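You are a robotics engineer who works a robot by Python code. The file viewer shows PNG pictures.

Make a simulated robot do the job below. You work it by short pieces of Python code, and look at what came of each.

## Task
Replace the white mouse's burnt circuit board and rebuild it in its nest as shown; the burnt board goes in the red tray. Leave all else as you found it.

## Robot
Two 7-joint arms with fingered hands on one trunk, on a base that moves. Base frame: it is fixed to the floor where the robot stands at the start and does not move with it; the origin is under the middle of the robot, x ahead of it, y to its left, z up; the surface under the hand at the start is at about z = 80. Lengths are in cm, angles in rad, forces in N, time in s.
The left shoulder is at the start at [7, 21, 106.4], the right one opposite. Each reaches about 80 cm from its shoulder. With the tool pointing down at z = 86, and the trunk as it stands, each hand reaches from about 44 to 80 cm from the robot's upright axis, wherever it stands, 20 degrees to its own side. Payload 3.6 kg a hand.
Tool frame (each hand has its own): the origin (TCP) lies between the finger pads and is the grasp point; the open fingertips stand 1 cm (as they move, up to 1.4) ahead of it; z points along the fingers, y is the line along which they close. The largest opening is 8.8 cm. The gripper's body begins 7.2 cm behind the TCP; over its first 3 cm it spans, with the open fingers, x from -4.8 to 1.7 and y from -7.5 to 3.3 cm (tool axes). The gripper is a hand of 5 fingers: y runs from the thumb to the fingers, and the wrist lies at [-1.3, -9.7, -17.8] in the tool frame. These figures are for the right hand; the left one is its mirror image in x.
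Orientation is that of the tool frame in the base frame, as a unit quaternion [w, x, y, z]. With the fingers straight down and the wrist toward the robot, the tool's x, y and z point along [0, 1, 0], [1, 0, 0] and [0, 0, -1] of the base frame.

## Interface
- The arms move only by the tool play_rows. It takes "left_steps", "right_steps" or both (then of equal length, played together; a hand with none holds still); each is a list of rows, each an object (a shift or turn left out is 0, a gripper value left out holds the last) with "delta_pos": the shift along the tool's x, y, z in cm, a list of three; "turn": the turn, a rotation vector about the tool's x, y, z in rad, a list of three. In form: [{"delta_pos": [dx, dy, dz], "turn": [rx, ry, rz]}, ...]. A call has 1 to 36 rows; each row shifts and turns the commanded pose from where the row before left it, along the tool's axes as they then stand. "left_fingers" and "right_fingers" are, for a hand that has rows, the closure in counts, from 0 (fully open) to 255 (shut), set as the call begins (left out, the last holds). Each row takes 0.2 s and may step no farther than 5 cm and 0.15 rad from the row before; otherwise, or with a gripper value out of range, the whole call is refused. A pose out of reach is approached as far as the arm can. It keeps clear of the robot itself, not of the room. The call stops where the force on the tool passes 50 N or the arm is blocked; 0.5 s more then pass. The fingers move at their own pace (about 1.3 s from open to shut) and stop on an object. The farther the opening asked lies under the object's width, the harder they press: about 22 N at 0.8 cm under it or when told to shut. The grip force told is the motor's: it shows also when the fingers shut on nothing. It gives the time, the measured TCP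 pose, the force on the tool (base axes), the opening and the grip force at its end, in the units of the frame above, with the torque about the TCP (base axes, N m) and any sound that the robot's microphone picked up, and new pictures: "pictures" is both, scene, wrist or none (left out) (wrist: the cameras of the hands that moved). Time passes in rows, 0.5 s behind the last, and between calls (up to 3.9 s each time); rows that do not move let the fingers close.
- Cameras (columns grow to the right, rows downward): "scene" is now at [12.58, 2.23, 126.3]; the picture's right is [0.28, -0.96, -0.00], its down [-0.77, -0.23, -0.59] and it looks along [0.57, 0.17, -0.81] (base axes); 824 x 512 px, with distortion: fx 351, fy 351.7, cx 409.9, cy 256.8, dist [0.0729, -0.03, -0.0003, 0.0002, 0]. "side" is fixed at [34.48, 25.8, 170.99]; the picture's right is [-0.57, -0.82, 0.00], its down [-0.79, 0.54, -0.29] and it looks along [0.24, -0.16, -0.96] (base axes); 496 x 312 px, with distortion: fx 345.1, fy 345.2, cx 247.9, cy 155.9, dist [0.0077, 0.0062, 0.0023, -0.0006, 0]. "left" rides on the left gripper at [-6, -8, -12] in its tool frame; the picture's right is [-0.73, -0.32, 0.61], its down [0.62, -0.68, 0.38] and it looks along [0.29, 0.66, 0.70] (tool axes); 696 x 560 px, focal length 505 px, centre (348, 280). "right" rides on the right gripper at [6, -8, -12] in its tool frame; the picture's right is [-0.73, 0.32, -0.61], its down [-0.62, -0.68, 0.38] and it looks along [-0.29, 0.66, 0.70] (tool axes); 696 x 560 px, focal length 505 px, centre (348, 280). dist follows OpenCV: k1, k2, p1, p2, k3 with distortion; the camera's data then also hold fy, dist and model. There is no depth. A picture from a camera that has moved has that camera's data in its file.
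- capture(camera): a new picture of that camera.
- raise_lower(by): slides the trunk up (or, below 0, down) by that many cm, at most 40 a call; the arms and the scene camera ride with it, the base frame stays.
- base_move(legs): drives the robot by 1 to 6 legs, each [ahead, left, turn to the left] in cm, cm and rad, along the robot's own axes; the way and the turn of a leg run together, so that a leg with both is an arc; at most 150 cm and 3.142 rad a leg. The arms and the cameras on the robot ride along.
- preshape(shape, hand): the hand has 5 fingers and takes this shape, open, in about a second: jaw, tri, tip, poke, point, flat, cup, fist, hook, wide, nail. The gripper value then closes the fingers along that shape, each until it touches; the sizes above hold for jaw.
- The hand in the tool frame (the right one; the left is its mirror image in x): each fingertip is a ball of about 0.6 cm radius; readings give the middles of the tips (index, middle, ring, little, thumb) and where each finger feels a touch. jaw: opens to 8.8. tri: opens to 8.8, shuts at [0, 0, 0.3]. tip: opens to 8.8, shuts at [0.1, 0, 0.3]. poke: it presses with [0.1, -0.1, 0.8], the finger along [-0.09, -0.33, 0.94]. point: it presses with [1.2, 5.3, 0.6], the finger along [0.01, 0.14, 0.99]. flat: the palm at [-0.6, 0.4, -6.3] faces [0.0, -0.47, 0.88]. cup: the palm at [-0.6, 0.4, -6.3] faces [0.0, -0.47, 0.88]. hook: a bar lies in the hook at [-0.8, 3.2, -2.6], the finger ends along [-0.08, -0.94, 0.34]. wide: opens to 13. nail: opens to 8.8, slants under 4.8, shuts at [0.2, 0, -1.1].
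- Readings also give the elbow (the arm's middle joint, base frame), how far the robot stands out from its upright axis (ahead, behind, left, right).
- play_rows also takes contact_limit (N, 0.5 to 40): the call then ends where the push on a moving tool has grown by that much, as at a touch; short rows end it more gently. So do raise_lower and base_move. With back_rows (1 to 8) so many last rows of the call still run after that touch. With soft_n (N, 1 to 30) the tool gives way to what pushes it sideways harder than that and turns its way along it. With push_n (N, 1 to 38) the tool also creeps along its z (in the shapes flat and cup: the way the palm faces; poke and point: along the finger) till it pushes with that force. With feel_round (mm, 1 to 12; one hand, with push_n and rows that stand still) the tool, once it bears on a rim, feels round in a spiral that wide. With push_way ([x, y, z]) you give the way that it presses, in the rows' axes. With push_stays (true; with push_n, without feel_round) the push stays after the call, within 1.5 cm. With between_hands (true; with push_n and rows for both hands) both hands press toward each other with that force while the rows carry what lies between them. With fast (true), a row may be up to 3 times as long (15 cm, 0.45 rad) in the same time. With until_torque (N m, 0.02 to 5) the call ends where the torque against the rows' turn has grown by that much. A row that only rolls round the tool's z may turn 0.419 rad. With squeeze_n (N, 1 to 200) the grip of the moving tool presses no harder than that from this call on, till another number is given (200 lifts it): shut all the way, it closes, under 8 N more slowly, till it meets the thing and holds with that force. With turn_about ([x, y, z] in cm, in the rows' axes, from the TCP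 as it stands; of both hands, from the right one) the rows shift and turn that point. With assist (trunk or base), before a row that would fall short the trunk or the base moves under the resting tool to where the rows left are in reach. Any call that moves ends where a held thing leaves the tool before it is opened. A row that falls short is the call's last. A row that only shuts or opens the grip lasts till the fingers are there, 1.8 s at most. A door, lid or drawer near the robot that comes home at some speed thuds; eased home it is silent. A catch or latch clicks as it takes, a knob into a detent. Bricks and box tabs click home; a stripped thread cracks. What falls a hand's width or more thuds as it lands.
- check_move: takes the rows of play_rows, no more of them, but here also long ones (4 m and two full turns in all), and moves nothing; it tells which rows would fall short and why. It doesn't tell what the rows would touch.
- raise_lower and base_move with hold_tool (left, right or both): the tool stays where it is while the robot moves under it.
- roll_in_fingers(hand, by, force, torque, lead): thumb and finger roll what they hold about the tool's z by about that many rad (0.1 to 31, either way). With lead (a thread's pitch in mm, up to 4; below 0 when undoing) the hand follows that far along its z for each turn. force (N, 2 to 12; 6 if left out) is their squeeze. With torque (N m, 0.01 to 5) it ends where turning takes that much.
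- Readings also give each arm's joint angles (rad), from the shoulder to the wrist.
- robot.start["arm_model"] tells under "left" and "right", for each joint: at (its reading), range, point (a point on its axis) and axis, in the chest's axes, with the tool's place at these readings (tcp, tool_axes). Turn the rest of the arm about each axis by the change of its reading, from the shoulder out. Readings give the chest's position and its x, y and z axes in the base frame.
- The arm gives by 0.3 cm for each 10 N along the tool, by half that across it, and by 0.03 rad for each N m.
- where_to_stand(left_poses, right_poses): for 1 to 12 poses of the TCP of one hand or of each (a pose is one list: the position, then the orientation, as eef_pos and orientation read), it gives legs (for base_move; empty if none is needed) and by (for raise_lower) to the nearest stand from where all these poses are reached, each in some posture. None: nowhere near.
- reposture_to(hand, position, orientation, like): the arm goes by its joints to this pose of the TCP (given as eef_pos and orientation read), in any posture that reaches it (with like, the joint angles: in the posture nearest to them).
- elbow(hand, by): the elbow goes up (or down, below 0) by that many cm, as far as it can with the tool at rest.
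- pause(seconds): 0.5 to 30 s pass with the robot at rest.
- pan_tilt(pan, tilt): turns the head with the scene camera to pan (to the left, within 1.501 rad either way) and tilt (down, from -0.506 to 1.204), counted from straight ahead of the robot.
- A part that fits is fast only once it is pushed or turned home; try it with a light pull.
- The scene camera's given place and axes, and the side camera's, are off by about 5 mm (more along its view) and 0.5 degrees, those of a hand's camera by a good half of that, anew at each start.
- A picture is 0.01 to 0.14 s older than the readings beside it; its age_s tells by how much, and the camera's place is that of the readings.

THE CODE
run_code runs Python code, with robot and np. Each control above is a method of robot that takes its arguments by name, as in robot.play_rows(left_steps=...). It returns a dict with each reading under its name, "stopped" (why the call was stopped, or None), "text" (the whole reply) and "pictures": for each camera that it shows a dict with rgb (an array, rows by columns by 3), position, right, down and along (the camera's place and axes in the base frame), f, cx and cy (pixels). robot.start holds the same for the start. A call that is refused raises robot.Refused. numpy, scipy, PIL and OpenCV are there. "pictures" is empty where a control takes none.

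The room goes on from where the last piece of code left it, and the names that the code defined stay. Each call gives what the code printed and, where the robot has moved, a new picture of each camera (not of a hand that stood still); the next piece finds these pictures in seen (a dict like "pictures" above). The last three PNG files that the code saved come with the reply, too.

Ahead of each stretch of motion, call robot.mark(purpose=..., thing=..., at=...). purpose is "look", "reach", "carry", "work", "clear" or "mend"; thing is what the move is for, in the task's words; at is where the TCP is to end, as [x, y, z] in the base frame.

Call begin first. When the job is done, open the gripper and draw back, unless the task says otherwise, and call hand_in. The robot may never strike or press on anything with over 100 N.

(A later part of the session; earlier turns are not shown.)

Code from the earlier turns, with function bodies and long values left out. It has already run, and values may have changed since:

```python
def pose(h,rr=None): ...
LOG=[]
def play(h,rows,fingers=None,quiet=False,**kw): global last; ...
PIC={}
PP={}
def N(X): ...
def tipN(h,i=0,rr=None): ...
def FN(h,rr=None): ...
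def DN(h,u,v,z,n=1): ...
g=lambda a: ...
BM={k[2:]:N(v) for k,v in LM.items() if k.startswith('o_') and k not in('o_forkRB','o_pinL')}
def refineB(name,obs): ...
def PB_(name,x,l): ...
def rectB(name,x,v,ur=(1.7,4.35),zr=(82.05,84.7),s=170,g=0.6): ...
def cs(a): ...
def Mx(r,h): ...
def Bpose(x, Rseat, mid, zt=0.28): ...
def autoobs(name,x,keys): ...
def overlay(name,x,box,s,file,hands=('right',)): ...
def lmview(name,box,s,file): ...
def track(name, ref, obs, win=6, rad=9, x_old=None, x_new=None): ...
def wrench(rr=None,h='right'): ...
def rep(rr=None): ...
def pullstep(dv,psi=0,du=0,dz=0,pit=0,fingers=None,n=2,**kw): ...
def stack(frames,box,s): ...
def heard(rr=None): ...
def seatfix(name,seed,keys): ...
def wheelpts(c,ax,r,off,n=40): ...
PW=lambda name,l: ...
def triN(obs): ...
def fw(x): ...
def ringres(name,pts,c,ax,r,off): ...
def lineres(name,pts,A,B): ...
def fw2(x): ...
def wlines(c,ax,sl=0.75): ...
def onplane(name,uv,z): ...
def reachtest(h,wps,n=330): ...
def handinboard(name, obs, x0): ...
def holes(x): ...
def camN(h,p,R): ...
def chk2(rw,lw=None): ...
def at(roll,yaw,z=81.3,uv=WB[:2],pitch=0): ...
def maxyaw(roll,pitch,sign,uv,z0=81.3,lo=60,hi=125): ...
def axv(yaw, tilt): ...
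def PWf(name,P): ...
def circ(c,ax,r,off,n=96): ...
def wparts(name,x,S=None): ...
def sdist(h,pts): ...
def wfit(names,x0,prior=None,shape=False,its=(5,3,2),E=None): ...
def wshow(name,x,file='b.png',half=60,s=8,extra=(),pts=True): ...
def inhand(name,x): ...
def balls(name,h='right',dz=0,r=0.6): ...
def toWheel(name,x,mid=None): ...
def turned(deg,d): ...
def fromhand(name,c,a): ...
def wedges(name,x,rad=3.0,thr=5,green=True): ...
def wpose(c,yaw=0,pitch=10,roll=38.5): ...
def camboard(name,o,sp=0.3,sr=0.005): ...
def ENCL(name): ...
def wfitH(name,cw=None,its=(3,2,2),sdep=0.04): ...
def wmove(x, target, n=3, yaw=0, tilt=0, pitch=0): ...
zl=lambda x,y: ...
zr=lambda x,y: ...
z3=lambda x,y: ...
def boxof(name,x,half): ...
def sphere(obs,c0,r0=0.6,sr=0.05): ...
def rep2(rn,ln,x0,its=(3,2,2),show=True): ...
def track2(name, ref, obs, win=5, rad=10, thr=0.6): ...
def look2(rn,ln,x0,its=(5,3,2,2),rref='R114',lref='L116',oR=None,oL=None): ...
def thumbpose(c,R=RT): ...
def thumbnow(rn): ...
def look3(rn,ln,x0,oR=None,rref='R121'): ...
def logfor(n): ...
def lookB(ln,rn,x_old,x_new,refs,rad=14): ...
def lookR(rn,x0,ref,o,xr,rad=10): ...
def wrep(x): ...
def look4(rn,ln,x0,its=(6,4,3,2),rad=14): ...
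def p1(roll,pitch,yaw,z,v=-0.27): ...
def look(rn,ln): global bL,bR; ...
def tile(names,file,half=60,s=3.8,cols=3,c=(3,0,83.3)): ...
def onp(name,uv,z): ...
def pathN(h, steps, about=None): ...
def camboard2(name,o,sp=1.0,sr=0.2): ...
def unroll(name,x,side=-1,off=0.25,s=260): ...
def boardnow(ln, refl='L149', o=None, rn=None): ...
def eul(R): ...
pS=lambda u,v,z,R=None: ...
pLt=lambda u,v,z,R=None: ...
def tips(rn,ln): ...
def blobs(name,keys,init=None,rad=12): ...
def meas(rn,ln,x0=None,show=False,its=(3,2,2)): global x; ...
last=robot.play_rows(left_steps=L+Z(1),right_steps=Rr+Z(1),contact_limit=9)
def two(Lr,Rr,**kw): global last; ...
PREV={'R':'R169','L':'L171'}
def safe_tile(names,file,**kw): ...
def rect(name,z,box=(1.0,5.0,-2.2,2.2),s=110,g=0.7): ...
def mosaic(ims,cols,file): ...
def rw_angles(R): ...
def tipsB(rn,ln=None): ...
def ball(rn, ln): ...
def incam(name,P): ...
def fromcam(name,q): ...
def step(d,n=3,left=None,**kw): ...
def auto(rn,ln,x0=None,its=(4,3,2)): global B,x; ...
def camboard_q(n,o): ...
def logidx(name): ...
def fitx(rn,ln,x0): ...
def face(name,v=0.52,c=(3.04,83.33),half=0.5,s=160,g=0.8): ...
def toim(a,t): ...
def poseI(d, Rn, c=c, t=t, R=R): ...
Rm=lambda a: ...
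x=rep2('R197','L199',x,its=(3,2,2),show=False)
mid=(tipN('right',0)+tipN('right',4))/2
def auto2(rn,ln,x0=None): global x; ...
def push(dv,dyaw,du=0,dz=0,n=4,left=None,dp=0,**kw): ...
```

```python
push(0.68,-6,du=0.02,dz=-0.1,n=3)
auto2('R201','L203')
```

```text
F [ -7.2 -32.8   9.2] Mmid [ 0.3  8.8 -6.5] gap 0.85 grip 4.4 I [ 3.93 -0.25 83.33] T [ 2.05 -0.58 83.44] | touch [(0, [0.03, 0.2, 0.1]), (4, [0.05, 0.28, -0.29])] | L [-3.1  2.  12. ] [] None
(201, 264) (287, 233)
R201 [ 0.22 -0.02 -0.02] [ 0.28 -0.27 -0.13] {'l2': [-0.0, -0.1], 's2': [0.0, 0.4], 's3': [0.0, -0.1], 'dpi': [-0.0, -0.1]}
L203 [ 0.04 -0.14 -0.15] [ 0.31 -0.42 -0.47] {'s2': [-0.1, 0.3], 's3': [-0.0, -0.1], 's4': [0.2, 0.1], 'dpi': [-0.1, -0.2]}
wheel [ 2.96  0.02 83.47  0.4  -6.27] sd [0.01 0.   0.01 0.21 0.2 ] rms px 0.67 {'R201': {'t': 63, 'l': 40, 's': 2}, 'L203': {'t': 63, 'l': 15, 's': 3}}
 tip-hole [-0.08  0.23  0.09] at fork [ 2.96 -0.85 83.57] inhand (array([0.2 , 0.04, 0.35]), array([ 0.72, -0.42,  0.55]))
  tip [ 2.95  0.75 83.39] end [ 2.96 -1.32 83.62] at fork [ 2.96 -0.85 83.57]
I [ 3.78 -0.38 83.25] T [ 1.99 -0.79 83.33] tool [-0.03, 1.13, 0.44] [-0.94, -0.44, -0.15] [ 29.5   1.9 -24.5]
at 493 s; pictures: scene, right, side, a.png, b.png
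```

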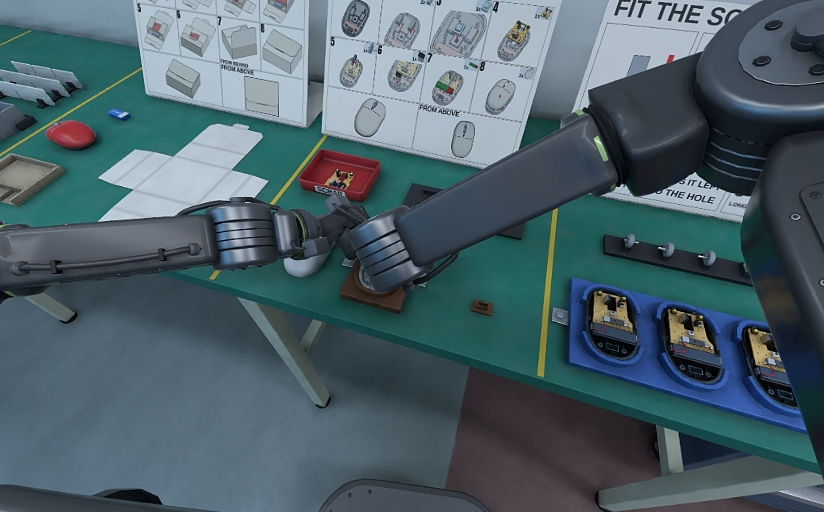

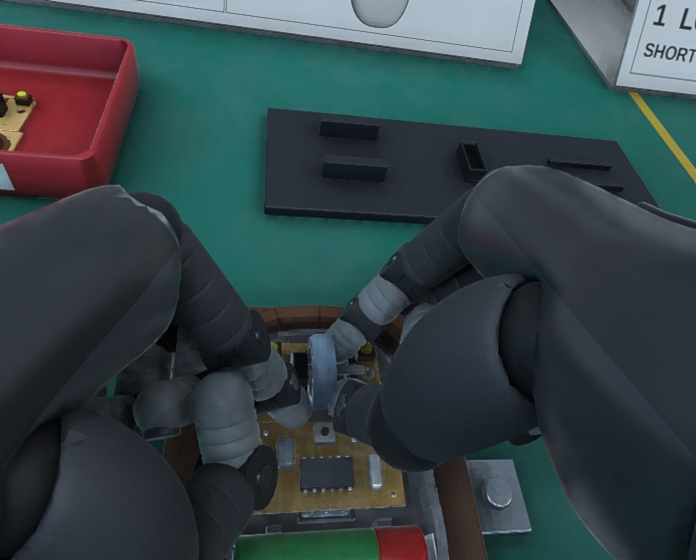

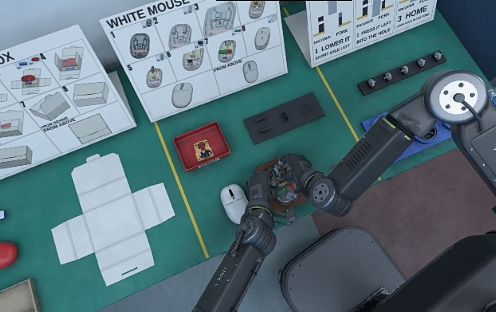

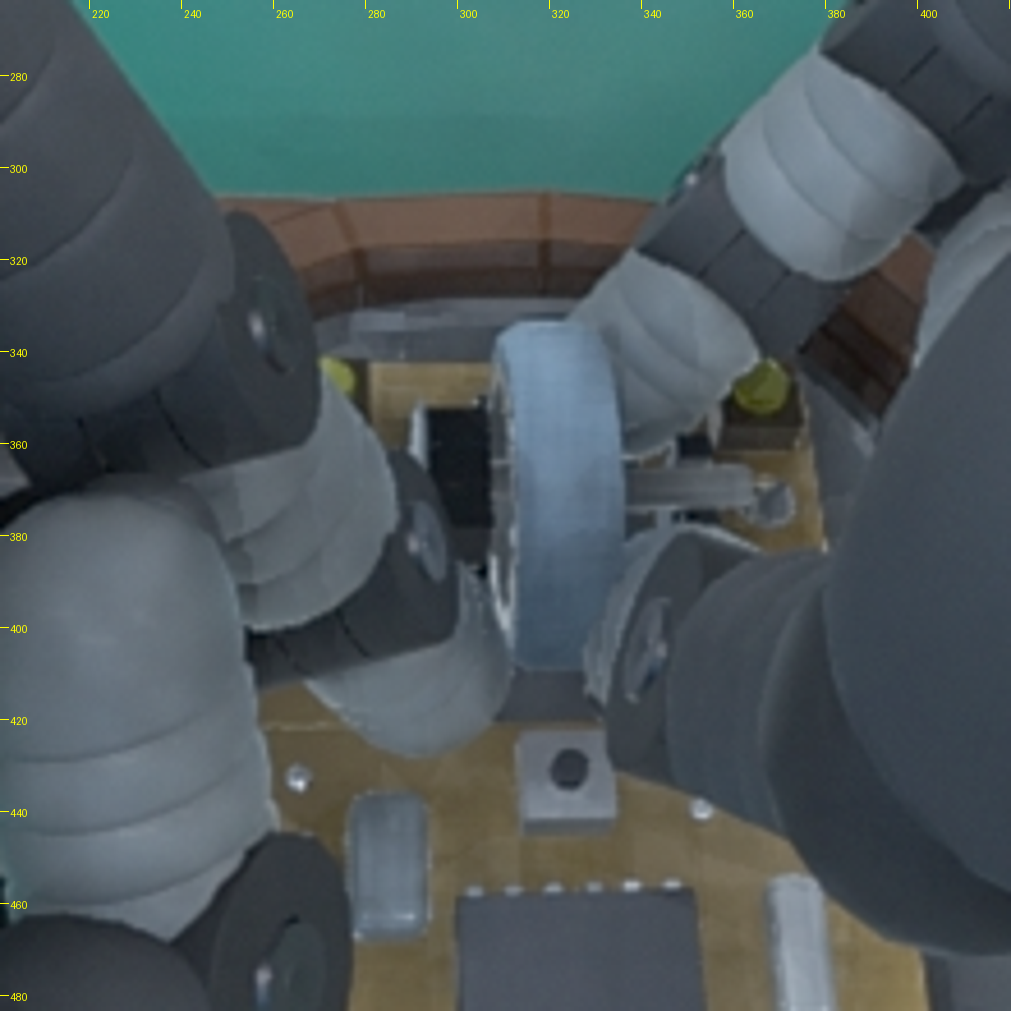

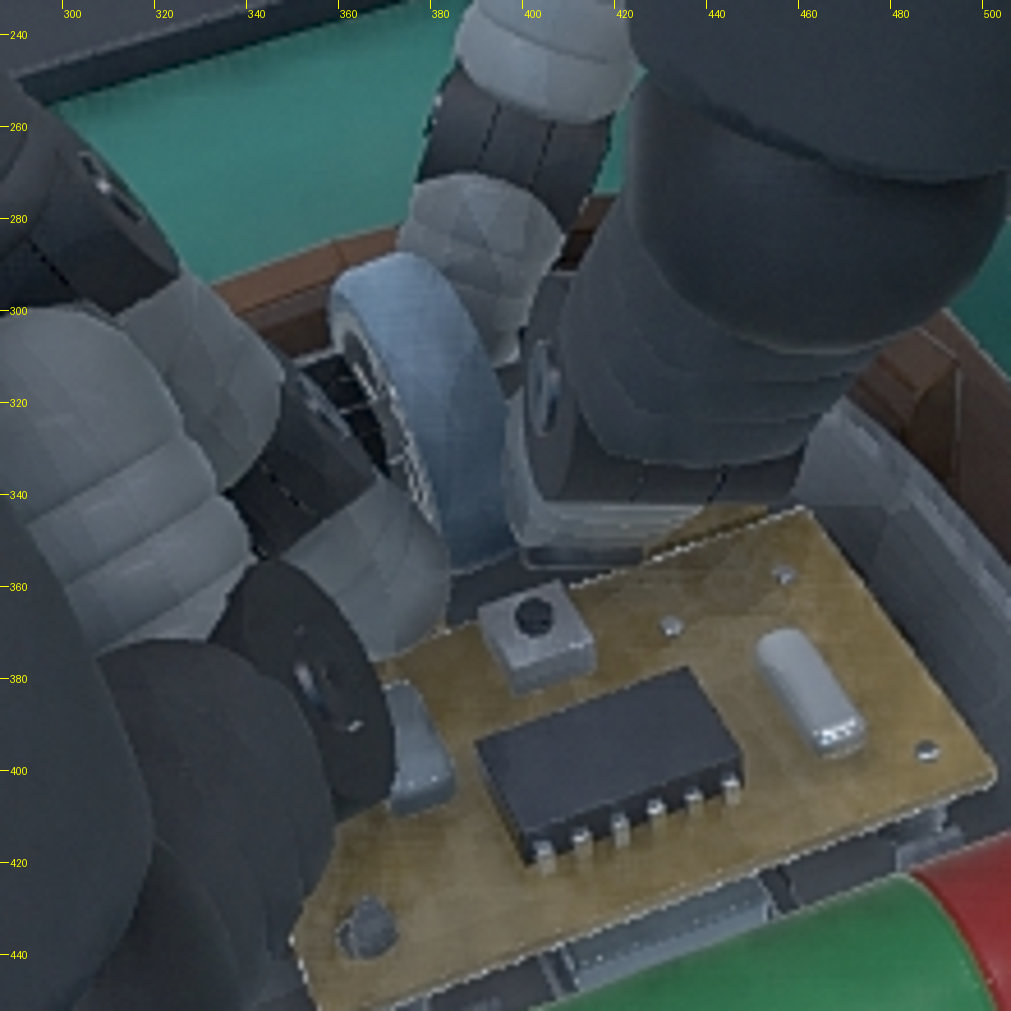

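```python
for k in ['L64','L65','L66','R63','R64','R65']:
    if k not in PP: PP[k]=np.zeros(6)
    print(k,N(np.array(PIC[k]['position'])).round(1))
mosaic([rect(k,82.4,box=(-2,5.2,-3.2,3.2),s=75) for k in ['L65','L66']],2,'a.png')
safe_tile(['L199','L200','L201','L202','L203','L198'],'b.png',half=22,s=7.5,cols=3,c=(-0.28,1.81,82.65))
```

```text
L64 [-5.4 -1.5 98.6]
L65 [-5.4 -1.5 98.6]
L66 [-5.1  9.5 97.6]
R63 [ -0.4 -12.9  98. ]
R64 [ -0.4 -12.9  98. ]
R65 [ -1.1 -11.8  96. ]
at 493 s; pictures: a.png, b.png
```

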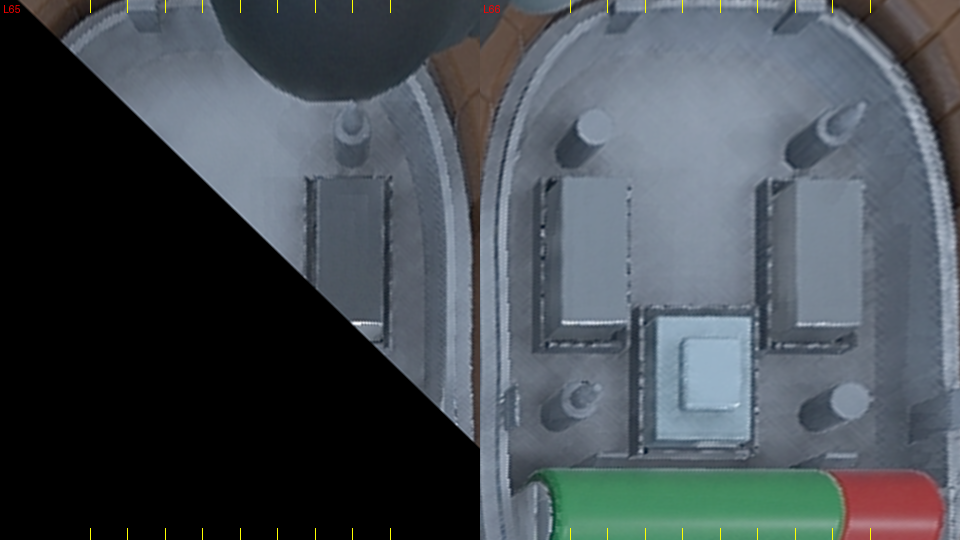

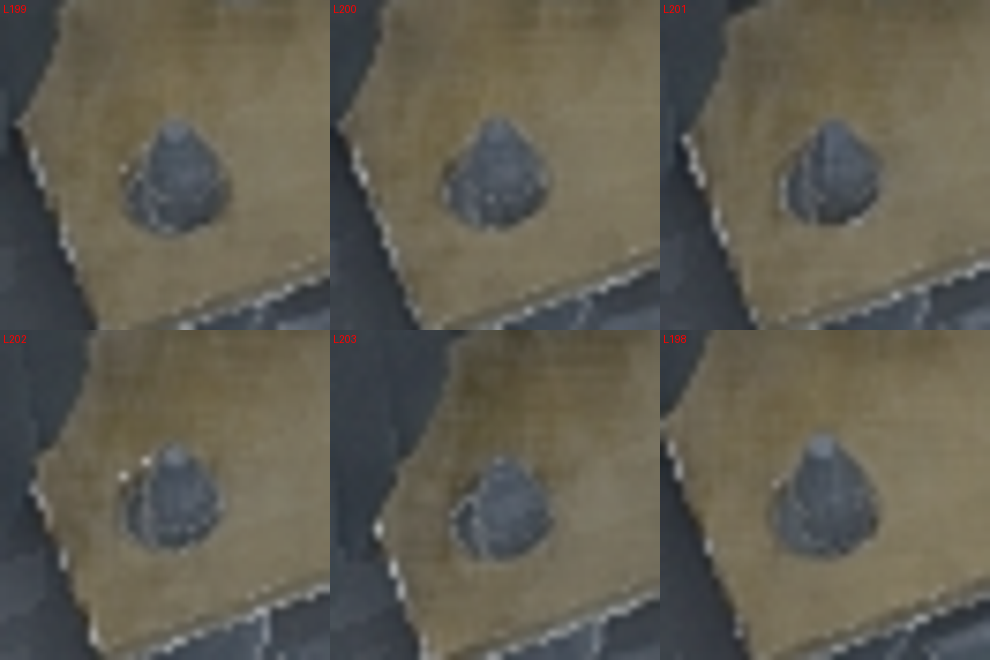

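```python
rows=pathN('right',[((0.08,0.0,-0.16),(0,8,-2),4)],about=tipN('right',4))
two(DN('left',-0.35,0,-0.22,3),rows)
auto2('R202','L204')
```

```text
F [ -8.7 -33.8  13.7] Mmid [ 2.1 -2.5  1.9] gap 0.95 grip 5.5 I [ 4.02 -0.53 83.14] T [ 2.18 -0.72 83.29] | touch [(0, [0.01, 0.41, -0.05]), (4, [-0.12, 0.5, -0.2])] | L [ 2.5  2.7 17. ] [] None
   left [(0, [2.39, 1.32, 82.47], [0.6, 0.17, -0.49])]
(199, 271) (285, 234)
R202 [0.06 0.23 0.04] [ 0.02 -0.43 -0.28] {'l2': [0.2, -0.4], 'l3': [0.1, 0.8], 's2': [-0.0, -0.5], 's3': [-0.0, 0.3], 'dpi': [-0.3, -0.0]}
L204 [ 0.05  0.09 -0.19] [ 0.14 -0.66 -0.79] {'s2': [0.0, 0.2], 's3': [-0.1, 0.0], 's4': [0.1, -0.0], 'dpi': [-0.1, -0.1]}
wheel [ 2.98  0.   83.44  0.68 -5.76] sd [0.01 0.   0.01 0.25 0.2 ] rms px 0.71 {'R202': {'t': 60, 'l': 36, 's': 2}, 'L204': {'t': 55, 'l': 3, 's': 7}}
 tip-hole [-0.07  0.2   0.07] at fork [ 2.99 -0.85 83.53] inhand (array([ 0.15, -0.04,  0.24]), array([ 0.71, -0.44,  0.54]))
  tip [ 2.97  0.73 83.37] end [ 2.99 -1.35 83.58] at fork [ 2.99 -0.85 83.53]
I [ 3.87 -0.53 83.2 ] T [ 2.11 -0.79 83.3 ] tool [-0.06, 1.19, 0.22] [-1.0, -0.37, -0.13] [ 26.2   9.1 -26.8]
at 495 s; pictures: scene, right, side, a.png, b.png
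```

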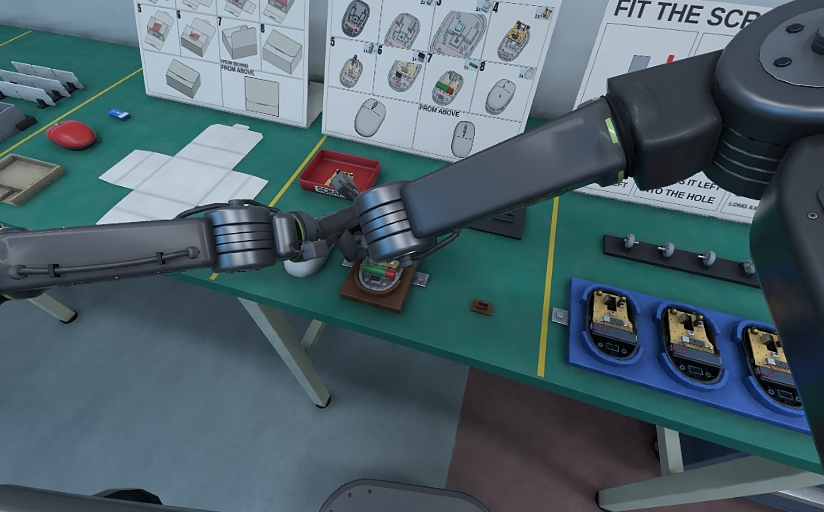

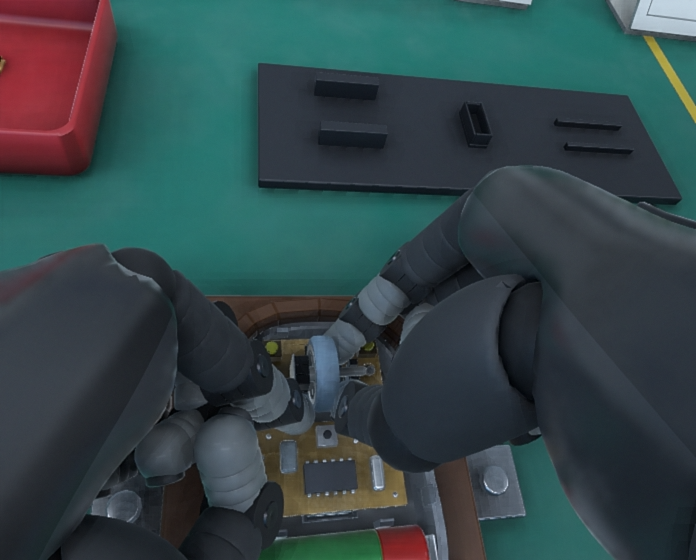

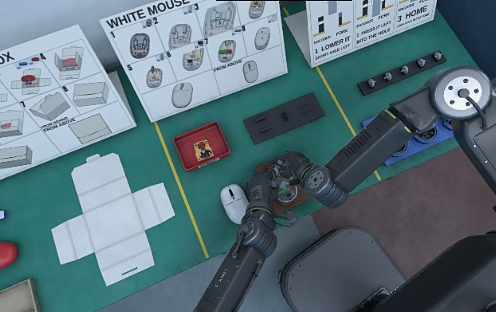

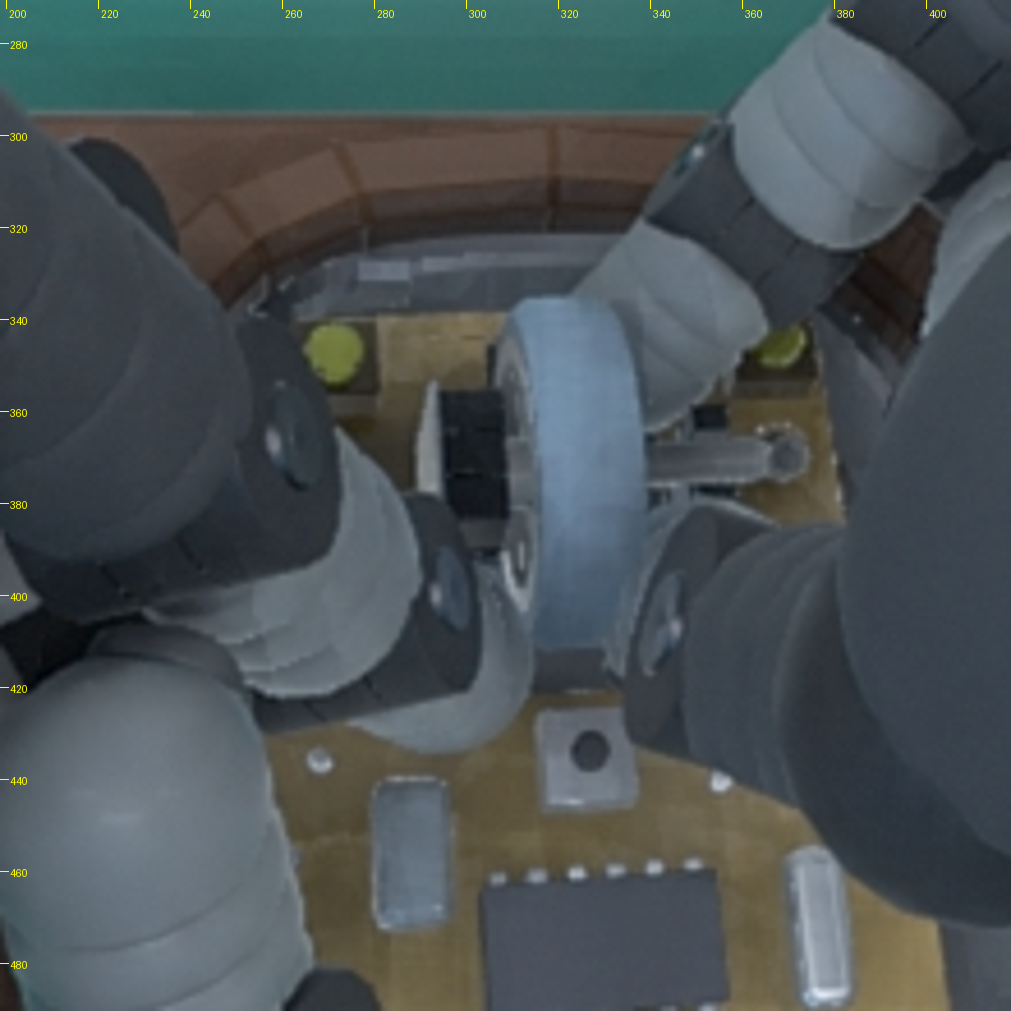

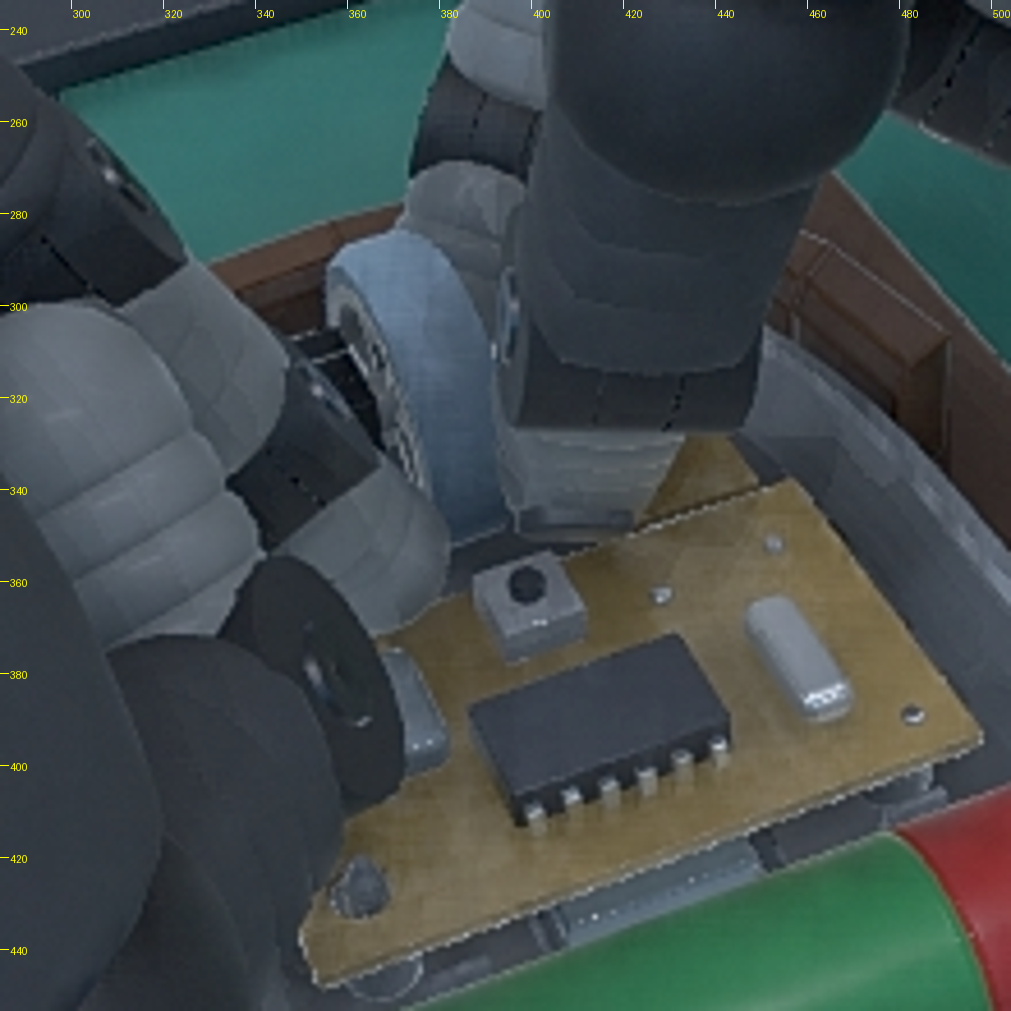

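```python
rep();look('R205','L205')
from PIL import Image
Image.fromarray(PIC['R205']['rgb']).save('c.png')
print(last['text'])
```

```text
F [ -8.7 -33.8  13.7] Mmid [ 2.1 -2.5  1.9] gap 0.95 grip 5.5 I [ 4.02 -0.53 83.14] T [ 2.18 -0.72 83.29] | touch [(0, [0.01, 0.41, -0.05]), (4, [-0.12, 0.5, -0.2])] | L [ 2.5  2.7 17. ] [] None
(199, 271) (285, 234)
t: 494.8
left_eef_pos: [45.99, 8.97, 83.21]
left_orientation: [0.257, 0.746, 0.588, -0.177]
left_contact_force: [3.0, 2.2, 17.0]
left_wrist_torque: [-0.08, -0.21, 0.01]
left_finger_gap: 0.0
left_gripper_force: 0.1
left_shape: poke
left_fingertips: [[-0.07, 0.53, 0.48], [0.79, -0.29, -3.87], [2.07, -0.67, -4.58], [3.26, -0.71, -5.15], [-0.49, -0.34, -3.38]]
left_touch: [[0.4, 1.04, 0.87], -, -, -, -]
left_joint angles: [1.218, 1.115, -1.593, 2.22, 0.572, -0.525, 1.548]
left_elbow: [22.04, 47.25, 100.87]
right_eef_pos: [47.45, 7.13, 83.55]
right_orientation: [-0.169, 0.879, 0.412, 0.169]
right_contact_force: [-14.9, -31.6, 13.7]
right_wrist_torque: [-0.17, 0.02, -0.07]
right_finger_gap: 0.95
right_gripper_force: 5.5
right_shape: tip
right_fingertips: [[-0.06, 1.19, 0.22], [-0.67, -0.27, -4.71], [-2.07, -0.39, -5.3], [-3.09, -0.46, -5.81], [-1.0, -0.37, -0.13]]
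right_touch: [[0.24, 1.02, 0.45], -, -, -, [-0.76, -0.67, 0.27]]
right_joint angles: [1.854, 0.082, -2.044, 1.885, -2.08, 1.257, -0.332]
right_elbow: [36.89, -20.95, 113.78]
left joints allow a turn about the tool's z of: [4.014, -0.349]
right joints allow a turn about the tool's z of: [6.283, -0.873]
trunk travel left (down, up): [-60.2, 33.8]
robot x, y, heading: [0.19, -0.09, -0.001]
stands out: [50.3, 26.7, 53.2, 28.4]
chest position: [-0.2, -0.58, 106.61]
chest axes: [[1.0, -0.0003, 0.0028], [0.0002, 1.0, 0.0045], [-0.0028, -0.0045, 1.0]]
head pan, tilt: [0.122, 0.92]
at 495 s; pictures: a.png, b.png, c.png
```

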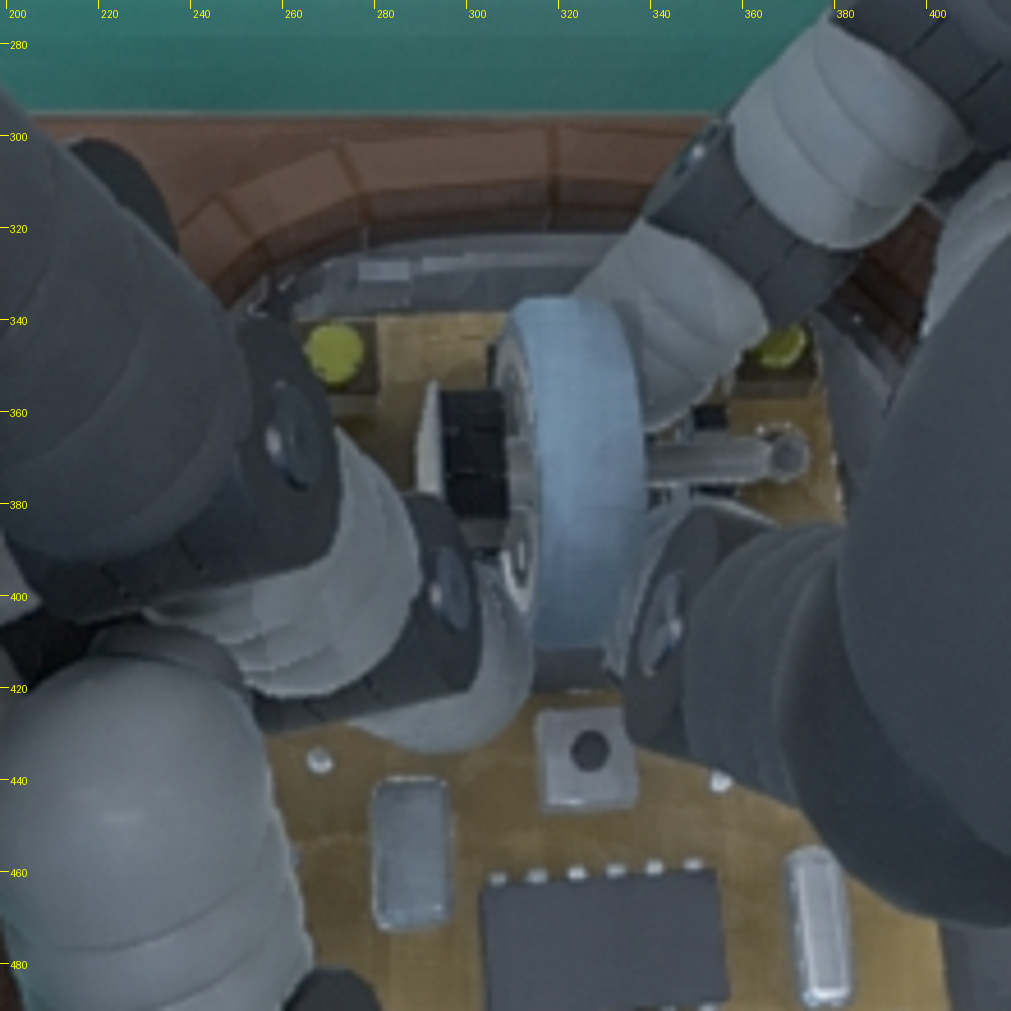

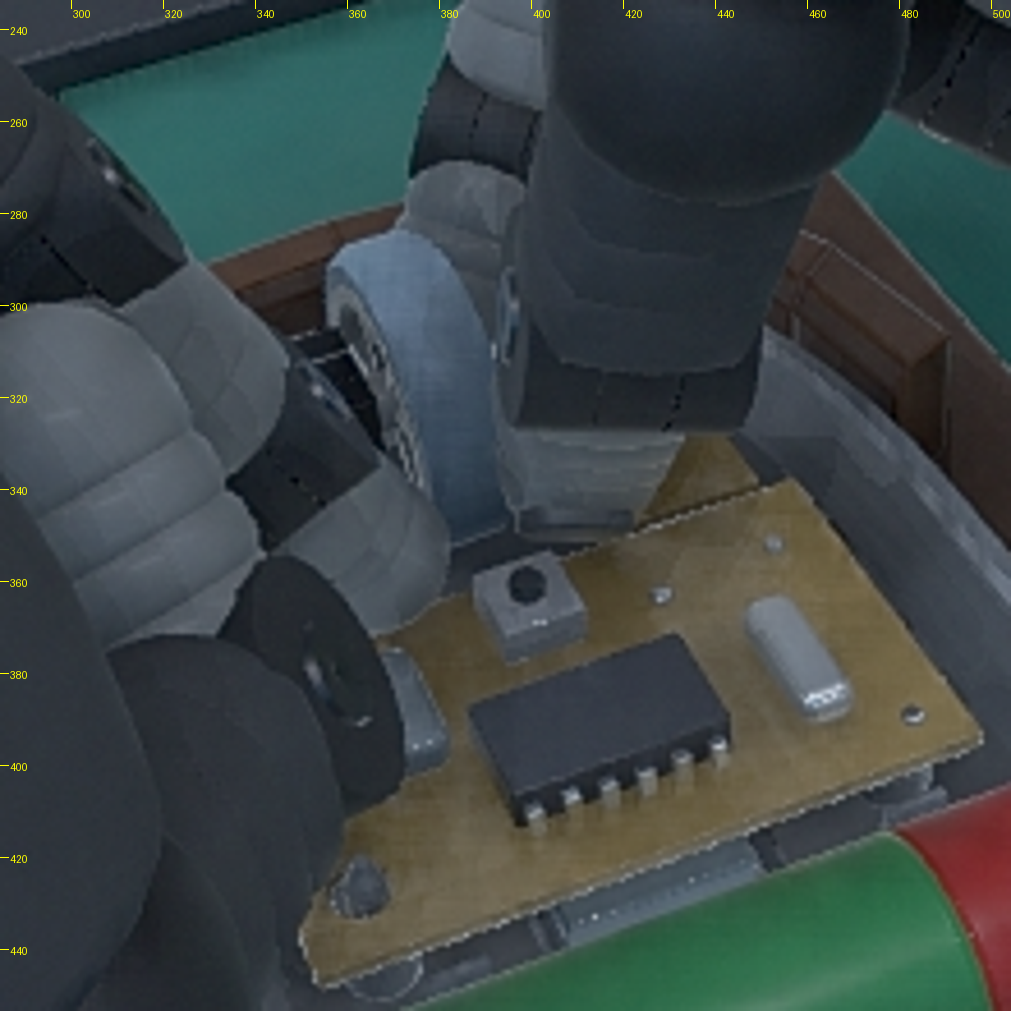

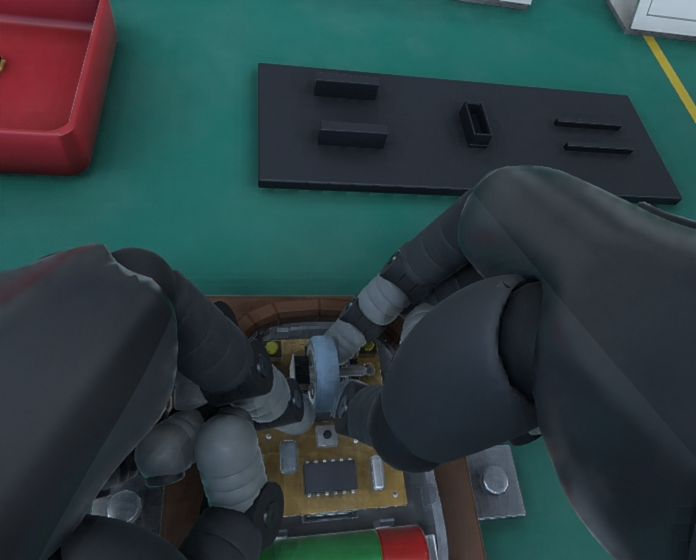

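```python
for i,rr in enumerate(LOG):
    try:
        t=[l for l in rr['text'].split('\n') if l.startswith('t:')][0]
        hd=[l for l in rr['text'].split('\n') if 'heard' in l]
        fr=FN('right',rr);fl=FN('left',rr)
        if i>=60 and (np.linalg.norm(fr)>7 or np.linalg.norm(fl)>7 or hd):
            print(i,t,rr['right_shape'],N(pose('right',rr)[0]).round(2),'FR',fr.round(0),'g',rr['right_finger_gap'],rr['right_gripper_force'],'|',rr['left_shape'],'FL',fl.round(0),hd)
    except Exception as e: print(i,'E',e)
```

```text
.02 83.94] FR [-2. 17. -6.] g 0.73 22.5 | poke FL [ 3.  2. 20.] []
79 t: 147.6 tip [ 3.06  0.35 84.34] FR [4. 1. 8.] g 0.58 22.2 | poke FL [ 4.  5. 20.] []
80 t: 151.1 tip [ 3.03  0.26 84.07] FR [1. 0. 0.] g 2.05 0.0 | poke FL [ 1.  2. 21.] []
81 t: 153.0 tip [ 3.11  0.2  83.93] FR [ 0. -0.  0.] g 2.05 0.0 | poke FL [ 7.  3. 14.] []
83 t: 155.6 tip [ 3.09  0.28 83.86] FR [ 0. -0.  1.] g 2.02 0.4 | poke FL [-0.  2. 12.] []
84 t: 156.7 tip [ 2.98  0.8  83.82] FR [-0. -1.  0.] g 2.09 0.1 | poke FL [-1.  4. 12.] []
85 t: 159.2 tip [ 3.1   0.43 83.59] FR [ 1. 11.  3.] g 1.51 8.7 | poke FL [2. 2. 9.] []
86 t: 161.8 tip [ 3.13  0.11 83.62] FR [ 1. 19.  4.] g 0.82 0.8 | poke FL [ 3.  0. 11.] []
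87 t: 162.8 tip [ 3.05  0.58 83.63] FR [1. 4. 0.] g 1.08 0.3 | poke FL [-0.  2. 12.] []
88 t: 164.4 tip [ 3.09 -0.04 83.74] FR [-1. -0.  0.] g 2.3 0.1 | poke FL [-3.  5. 14.] []
89 t: 165.6 tip [ 3.18  0.02 83.76] FR [ 1. -0.  0.] g 1.35 20.3 | poke FL [-5.  6. 13.] []
90 t: 166.6 tip [ 3.05  0.34 83.83] FR [  5. -10.   9.] g 1.39 19.7 | poke FL [-8. 11. 13.] []
91 t: 167.6 tip [ 2.94  0.01 83.91] FR [ 4. -2.  4.] g 1.39 19.9 | poke FL [-9.  9. 14.] []
93 t: 171.2 tip [ 3.   -0.13 84.  ] FR [3. 2. 3.] g 1.39 20.2 | poke FL [-0.  1. 25.] []
94 t: 172.7 tip [ 3.23 -0.76 84.89] FR [ 2. -2.  2.] g 0.03 4.8 | poke FL [-5.  3. 25.] []
103 t: 189.0 tip [  5.27 -18.27  84.17] FR [-0.  0.  0.] g 2.95 0.1 | poke FL [-1.  2. 19.] []
112 t: 205.1 tip [ 3.38  0.09 83.8 ] FR [0. 1. 3.] g 1.53 8.8 | poke FL [ 0. -2. 11.] []
113 t: 206.5 tip [ 3.36  0.05 83.82] FR [0. 2. 2.] g 1.37 14.7 | poke FL [-3. -2. 14.] []
114 t: 207.9 tip [ 3.34 -0.37 83.88] FR [1. 5. 0.] g 1.38 13.8 | poke FL [-5. -2. 15.] []
115 t: 208.9 tip [ 3.32 -0.32 83.81] FR [ 2. 10.  5.] g 1.3 22.0 | poke FL [-6. -2. 14.] []
116 t: 210.3 tip [ 3.42 -1.2  84.01] FR [2. 3. 3.] g 0.78 0.1 | poke FL [-6.  1. 13.] []
117 t: 212.2 tip [ 2.92  0.87 83.73] FR [-0. -1.  1.] g 2.9 1.3 | poke FL [-6.  2. 13.] []
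118 t: 213.6 tip [ 3.12  1.08 83.64] FR [ 2. -2.  1.] g 2.11 12.1 | poke FL [-6.  1. 13.] []
119 t: 215.0 tip [ 3.26  0.84 83.82] FR [0. 5. 2.] g 1.36 12.0 | poke FL [-6. -1. 14.] []
120 t: 216.1 tip [ 3.12  0.54 83.89] FR [ 1. 10.  4.] g 0.95 5.5 | poke FL [-6. -2. 14.] []
121 t: 217.2 tip [ 3.    0.28 83.78] FR [ 1. 21.  4.] g 0.9 6.2 | poke FL [-6. -4. 15.] []
122 t: 218.7 tip [ 2.99 -0.05 83.53] FR [-2. 27.  6.] g 0.91 6.8 | poke FL [-7. -5. 15.] []
123 t: 219.8 tip [ 2.83 -0.21 83.5 ] FR [-5. 29. 10.] g 0.9 7.1 | poke FL [-6. -5. 14.] []
124 t: 221.5 tip [ 3.15  0.48 83.77] FR [1. 4. 3.] g 0.87 7.6 | poke FL [-7.  0. 13.] []
125 t: 223.6 tip [ 3.09  1.02 84.08] FR [-1. -0. -0.] g 1.69 0.1 | poke FL [-7. -0. 12.] []
126 t: 225.0 tip [ 3.23  0.95 83.64] FR [ 1.  0. -0.] g 1.49 4.4 | poke FL [-7. -0. 14.] []
127 t: 226.1 tip [ 3.22  0.8  83.53] FR [1. 4. 1.] g 1.55 2.9 | poke FL [-6. -1. 14.] []
128 t: 227.5 tip [ 3.14  0.58 83.48] FR [ 1. 12.  1.] g 1.56 3.6 | poke FL [-6. -3. 14.] []
129 t: 228.4 tip [ 2.99  0.27 83.5 ] FR [-0. 20.  2.] g 1.52 6.5 | poke FL [-7. -4. 14.] []
130 t: 229.4 tip [ 3.01  0.04 83.38] FR [-1. 28.  4.] g 1.52 7.2 | poke FL [-7. -5. 15.] []
131 t: 230.2 tip [ 2.82 -0.55 83.19] FR [-2. 32.  4.] g 1.3 8.0 | poke FL [-7. -5. 15.] []
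132 t: 231.8 tip [ 3.14  0.2  83.56] FR [-1. -1.  2.] g 0.97 3.0 | poke FL [-6.  3. 12.] []
133 t: 233.6 tip [ 3.11 -0.36 83.72] FR [-1.  0. -0.] g 3.36 0.0 | poke FL [-5.  0. 13.] []
134 t: 241.2 tip [ 2.97 -0.09 83.78] FR [-0.  0.  0.] g 3.3 0.0 | poke FL [-7.  1. 13.] []
135 t: 249.4 tip [ 3.1   0.07 83.69] FR [1. 0. 1.] g 1.86 6.3 | poke FL [-6.  0. 13.] []
136 t: 251.2 tip [ 3.04 -0.38 84.55] FR [-0. -0.  0.] g 1.99 8.9 | poke FL [-6.  1. 13.] []
176 t: 332.0 tip [ 3.15 -0.57 83.74] FR [-1. -1.  0.] g 1.95 4.0 | poke FL [2. 3. 6.] []
178 t: 336.4 tip [ 3.17 -0.11 83.85] FR [ 1. -4.  1.] g 1.85 8.4 | poke FL [-2.  5.  8.] []
179 t: 339.4 tip [ 3.16  0.11 83.81] FR [-1. -8.  2.] g 1.68 17.9 | poke FL [1. 4. 7.] []
180 t: 341.0 tip [ 3.16  0.01 83.77] FR [-0. -4.  2.] g 1.64 17.8 | poke FL [1. 4. 8.] []
182 t: 345.9 tip [ 3.2  -2.77 85.37] FR [ 0. -1.  0.] g 2.81 0.0 | poke FL [8. 8. 5.] []
183 t: 347.1 tip [ 5.01 -2.74 84.47] FR [ 0. -1. -0.] g 2.81 0.1 | poke FL [8. 7. 6.] []
184 t: 349.7 tip [ 5.03 -2.21 83.49] FR [-0. -2.  2.] g 2.56 0.0 | poke FL [8. 9. 5.] []
185 t: 352.8 tip [ 5.08 -1.93 83.64] FR [ -0. -11.   2.] g 2.81 0.2 | poke FL [ 8. 11.  5.] []
186 t: 355.1 tip [ 5.21 -2.01 83.61] FR [ 1. -7. -0.] g 2.65 0.0 | poke FL [6. 6. 1.] []
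187 t: 355.7 tip [ 5.21 -1.98 83.62] FR [ 1. -7. -0.] g 2.79 0.0 | poke FL [6. 5. 1.] []
189 t: 361.3 tip [ 4.57 -0.95 83.19] FR [-5. -5.  3.] g 2.91 0.1 | poke FL [ 6. 18.  7.] []
190 t: 364.4 tip [ 5.25 -2.58 83.51] FR [-1. -0. -0.] g 3.83 0.0 | poke FL [8. 6. 7.] []
209 t: 400.2 tip [ 3.2   0.05 84.01] FR [0. 4. 7.] g 1.2 22.0 | poke FL [ 0.  1. -0.] []
210 t: 401.9 tip [ 3.13  0.13 84.05] FR [0. 5. 7.] g 1.48 5.4 | poke FL [-0. -0. -0.] []
211 t: 403.6 tip [ 3.33  0.22 84.05] FR [1. 3. 7.] g 1.53 5.0 | poke FL [-0.  0.  0.] []
212 t: 405.1 tip [ 3.32  0.44 83.92] FR [1. 2. 7.] g 1.62 5.3 | poke FL [0. 1. 0.] []
216 t: 413.0 tip [ 2.72 -1.47 83.69] FR [-0.  0.  1.] g 1.33 0.1 | poke FL [-1.  0.  7.] []
217 t: 414.6 tip [ 3.13 -1.61 84.21] FR [ 1. -0. -0.] g 1.26 0.2 | poke FL [-1.  1.  7.] []
218 t: 416.3 tip [ 3.73 -1.37 84.47] FR [-1.  1.  1.] g 1.27 0.0 | poke FL [-1.  5.  7.] []
219 t: 417.2 tip [ 2.98 -1.9  84.47] FR [-1.  2.  0.] g 1.27 0.2 | poke FL [1. 3. 8.] []
220 t: 418.4 tip [ 2.39 -1.99 84.35] FR [-1.  0.  0.] g 0.64 0.1 | poke FL [0. 3. 6.] []
222 t: 421.3 tip [ 2.23 -1.88 83.91] FR [ 0. -1.  1.] g 0.74 0.0 | poke FL [1. 4. 6.] []
223 t: 423.4 tip [ 3.03 -1.36 83.92] FR [-0. -2.  3.] g 0.73 0.2 | poke FL [-1.  4.  7.] []
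224 t: 425.3 tip [ 3.12 -1.   83.67] FR [-1. -3.  1.] g 0.61 0.1 | poke FL [ 2.  5. 10.] []
225 t: 427.1 tip [ 3.16 -0.73 83.74] FR [ -3. -14.   6.] g 0.49 0.0 | poke FL [ 5. 13.  9.] []
226 t: 429.0 tip [ 3.15 -0.42 83.73] FR [ -6. -21.   9.] g 0.9 5.1 | poke FL [ 6. 18.  8.] []
227 t: 431.0 tip [ 3.09 -0.39 83.71] FR [ -4. -23.  15.] g 0.77 4.5 | poke FL [-4.  6.  4.] []
228 t: 433.0 tip [ 3.16 -0.23 83.57] FR [ -9. -34.  16.] g 0.79 4.4 | poke FL [-2.  2.  6.] []
229 t: 435.0 tip [ 3.15 -0.61 83.57] FR [ 1. -7.  7.] g 0.72 5.1 | poke FL [-3. -3. 10.] []
230 t: 436.5 tip [ 3.34 -0.81 83.61] FR [1. 1. 3.] g 0.82 4.7 | poke FL [-3. -5. 11.] []
231 t: 439.0 tip [ 3.34 -1.12 83.98] FR [-0. -0. -0.] g 1.11 0.1 | poke FL [-4. -4. 11.] []
232 t: 441.2 tip [ 2.93 -0.84 83.87] FR [-0. -1. -0.] g 1.45 3.2 | poke FL [-4. -3. 11.] []
233 t: 442.4 tip [ 3.04 -1.14 83.82] FR [-0.  1.  0.] g 1.88 0.1 | poke FL [-2. -2.  7.] []
236 t: 447.3 tip [ 1.82 -2.08 84.61] FR [ 0. -0.  0.] g 1.88 0.1 | poke FL [-5.  1.  9.] []
237 t: 449.1 tip [ 1.65 -1.76 84.24] FR [ 1. -1.  1.] g 1.65 0.0 | poke FL [-6. -0.  7.] []
238 t: 451.5 tip [ 2.01 -1.7  84.97] FR [ 1. -0.  0.] g 1.92 0.0 | poke FL [-7.  0.  7.] []
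239 t: 453.3 tip [ 3.1  -1.65 84.87] FR [-0. -0.  0.] g 0.01 5.6 | poke FL [-7.  0.  7.] []
240 t: 455.5 tip [ 1.77 -2.62 83.92] FR [ 0. -0.  0.] g 0.81 0.0 | poke FL [-3.  1.  8.] []
245 t: 463.9 tip [ 2.2  -1.88 84.68] FR [-1.  0. -1.] g 0.92 0.0 | poke FL [-1. -0.  7.] []
257 t: 484.1 tip [ 2.18 -1.5  83.92] FR [ 0. -6.  3.] g 0.93 0.1 | poke FL [ 1. -1. 11.] []
258 t: 485.3 tip [ 2.22 -1.33 84.02] FR [ 3. -7.  3.] g 1.04 0.1 | poke FL [-3.  0. 12.] []
259 t: 487.7 tip [ 2.89 -1.04 84.16] FR [-0. -2.  1.] g 0.6 0.0 | poke FL [-2. -1. 12.] []
260 t: 489.5 tip [ 3.16 -0.88 83.7 ] FR [-0. -1.  2.] g 0.71 0.0 | poke FL [-3. -1. 12.] []
261 t: 490.9 tip [ 3.03 -0.49 83.67] FR [ -4. -11.   8.] g 0.77 0.0 | poke FL [-3.  2. 15.] []
262 t: 492.1 tip [ 2.94 -0.32 83.54] FR [ -4. -21.   7.] g 0.96 5.0 | poke FL [-4.  3. 14.] []
263 t: 493.4 tip [ 2.83  0.04 83.76] FR [ -7. -33.   9.] g 0.85 4.4 | poke FL [-3.  2. 12.] []
264 t: 494.8 tip [ 2.98 -0.05 83.55] FR [ -9. -34.  14.] g 0.95 5.5 | poke FL [ 3.  3. 17.] []
at 495 s; pictures: none, as the robot has not moved
```

```python
from PIL import Image,ImageDraw
def contact(names,fn,cols=4,w=348,h=280):
    rows=(len(names)+cols-1)//cols
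    im=Image.new('RGB',(cols*w,rows*h))
    for k,n in enumerate(names):
        a=Image.fromarray(PIC[n]['rgb']).resize((w,h));ImageDraw.Draw(a).text((4,4),n,fill=(255,255,0))
        im.paste(a,((k%cols)*w,(k//cols)*h))
    im.save(fn)
contact(['S0','S1','S3','S4','S5','L1','L2','L3','L4','L5','L6','R1'],'a.png')
contact(['R%d'%i for i in range(96,112)],'b.png')
contact(['R%d'%i for i in range(112,128)],'c.png')
```

```text
at 495 s; pictures: a.png, b.png, c.png
```

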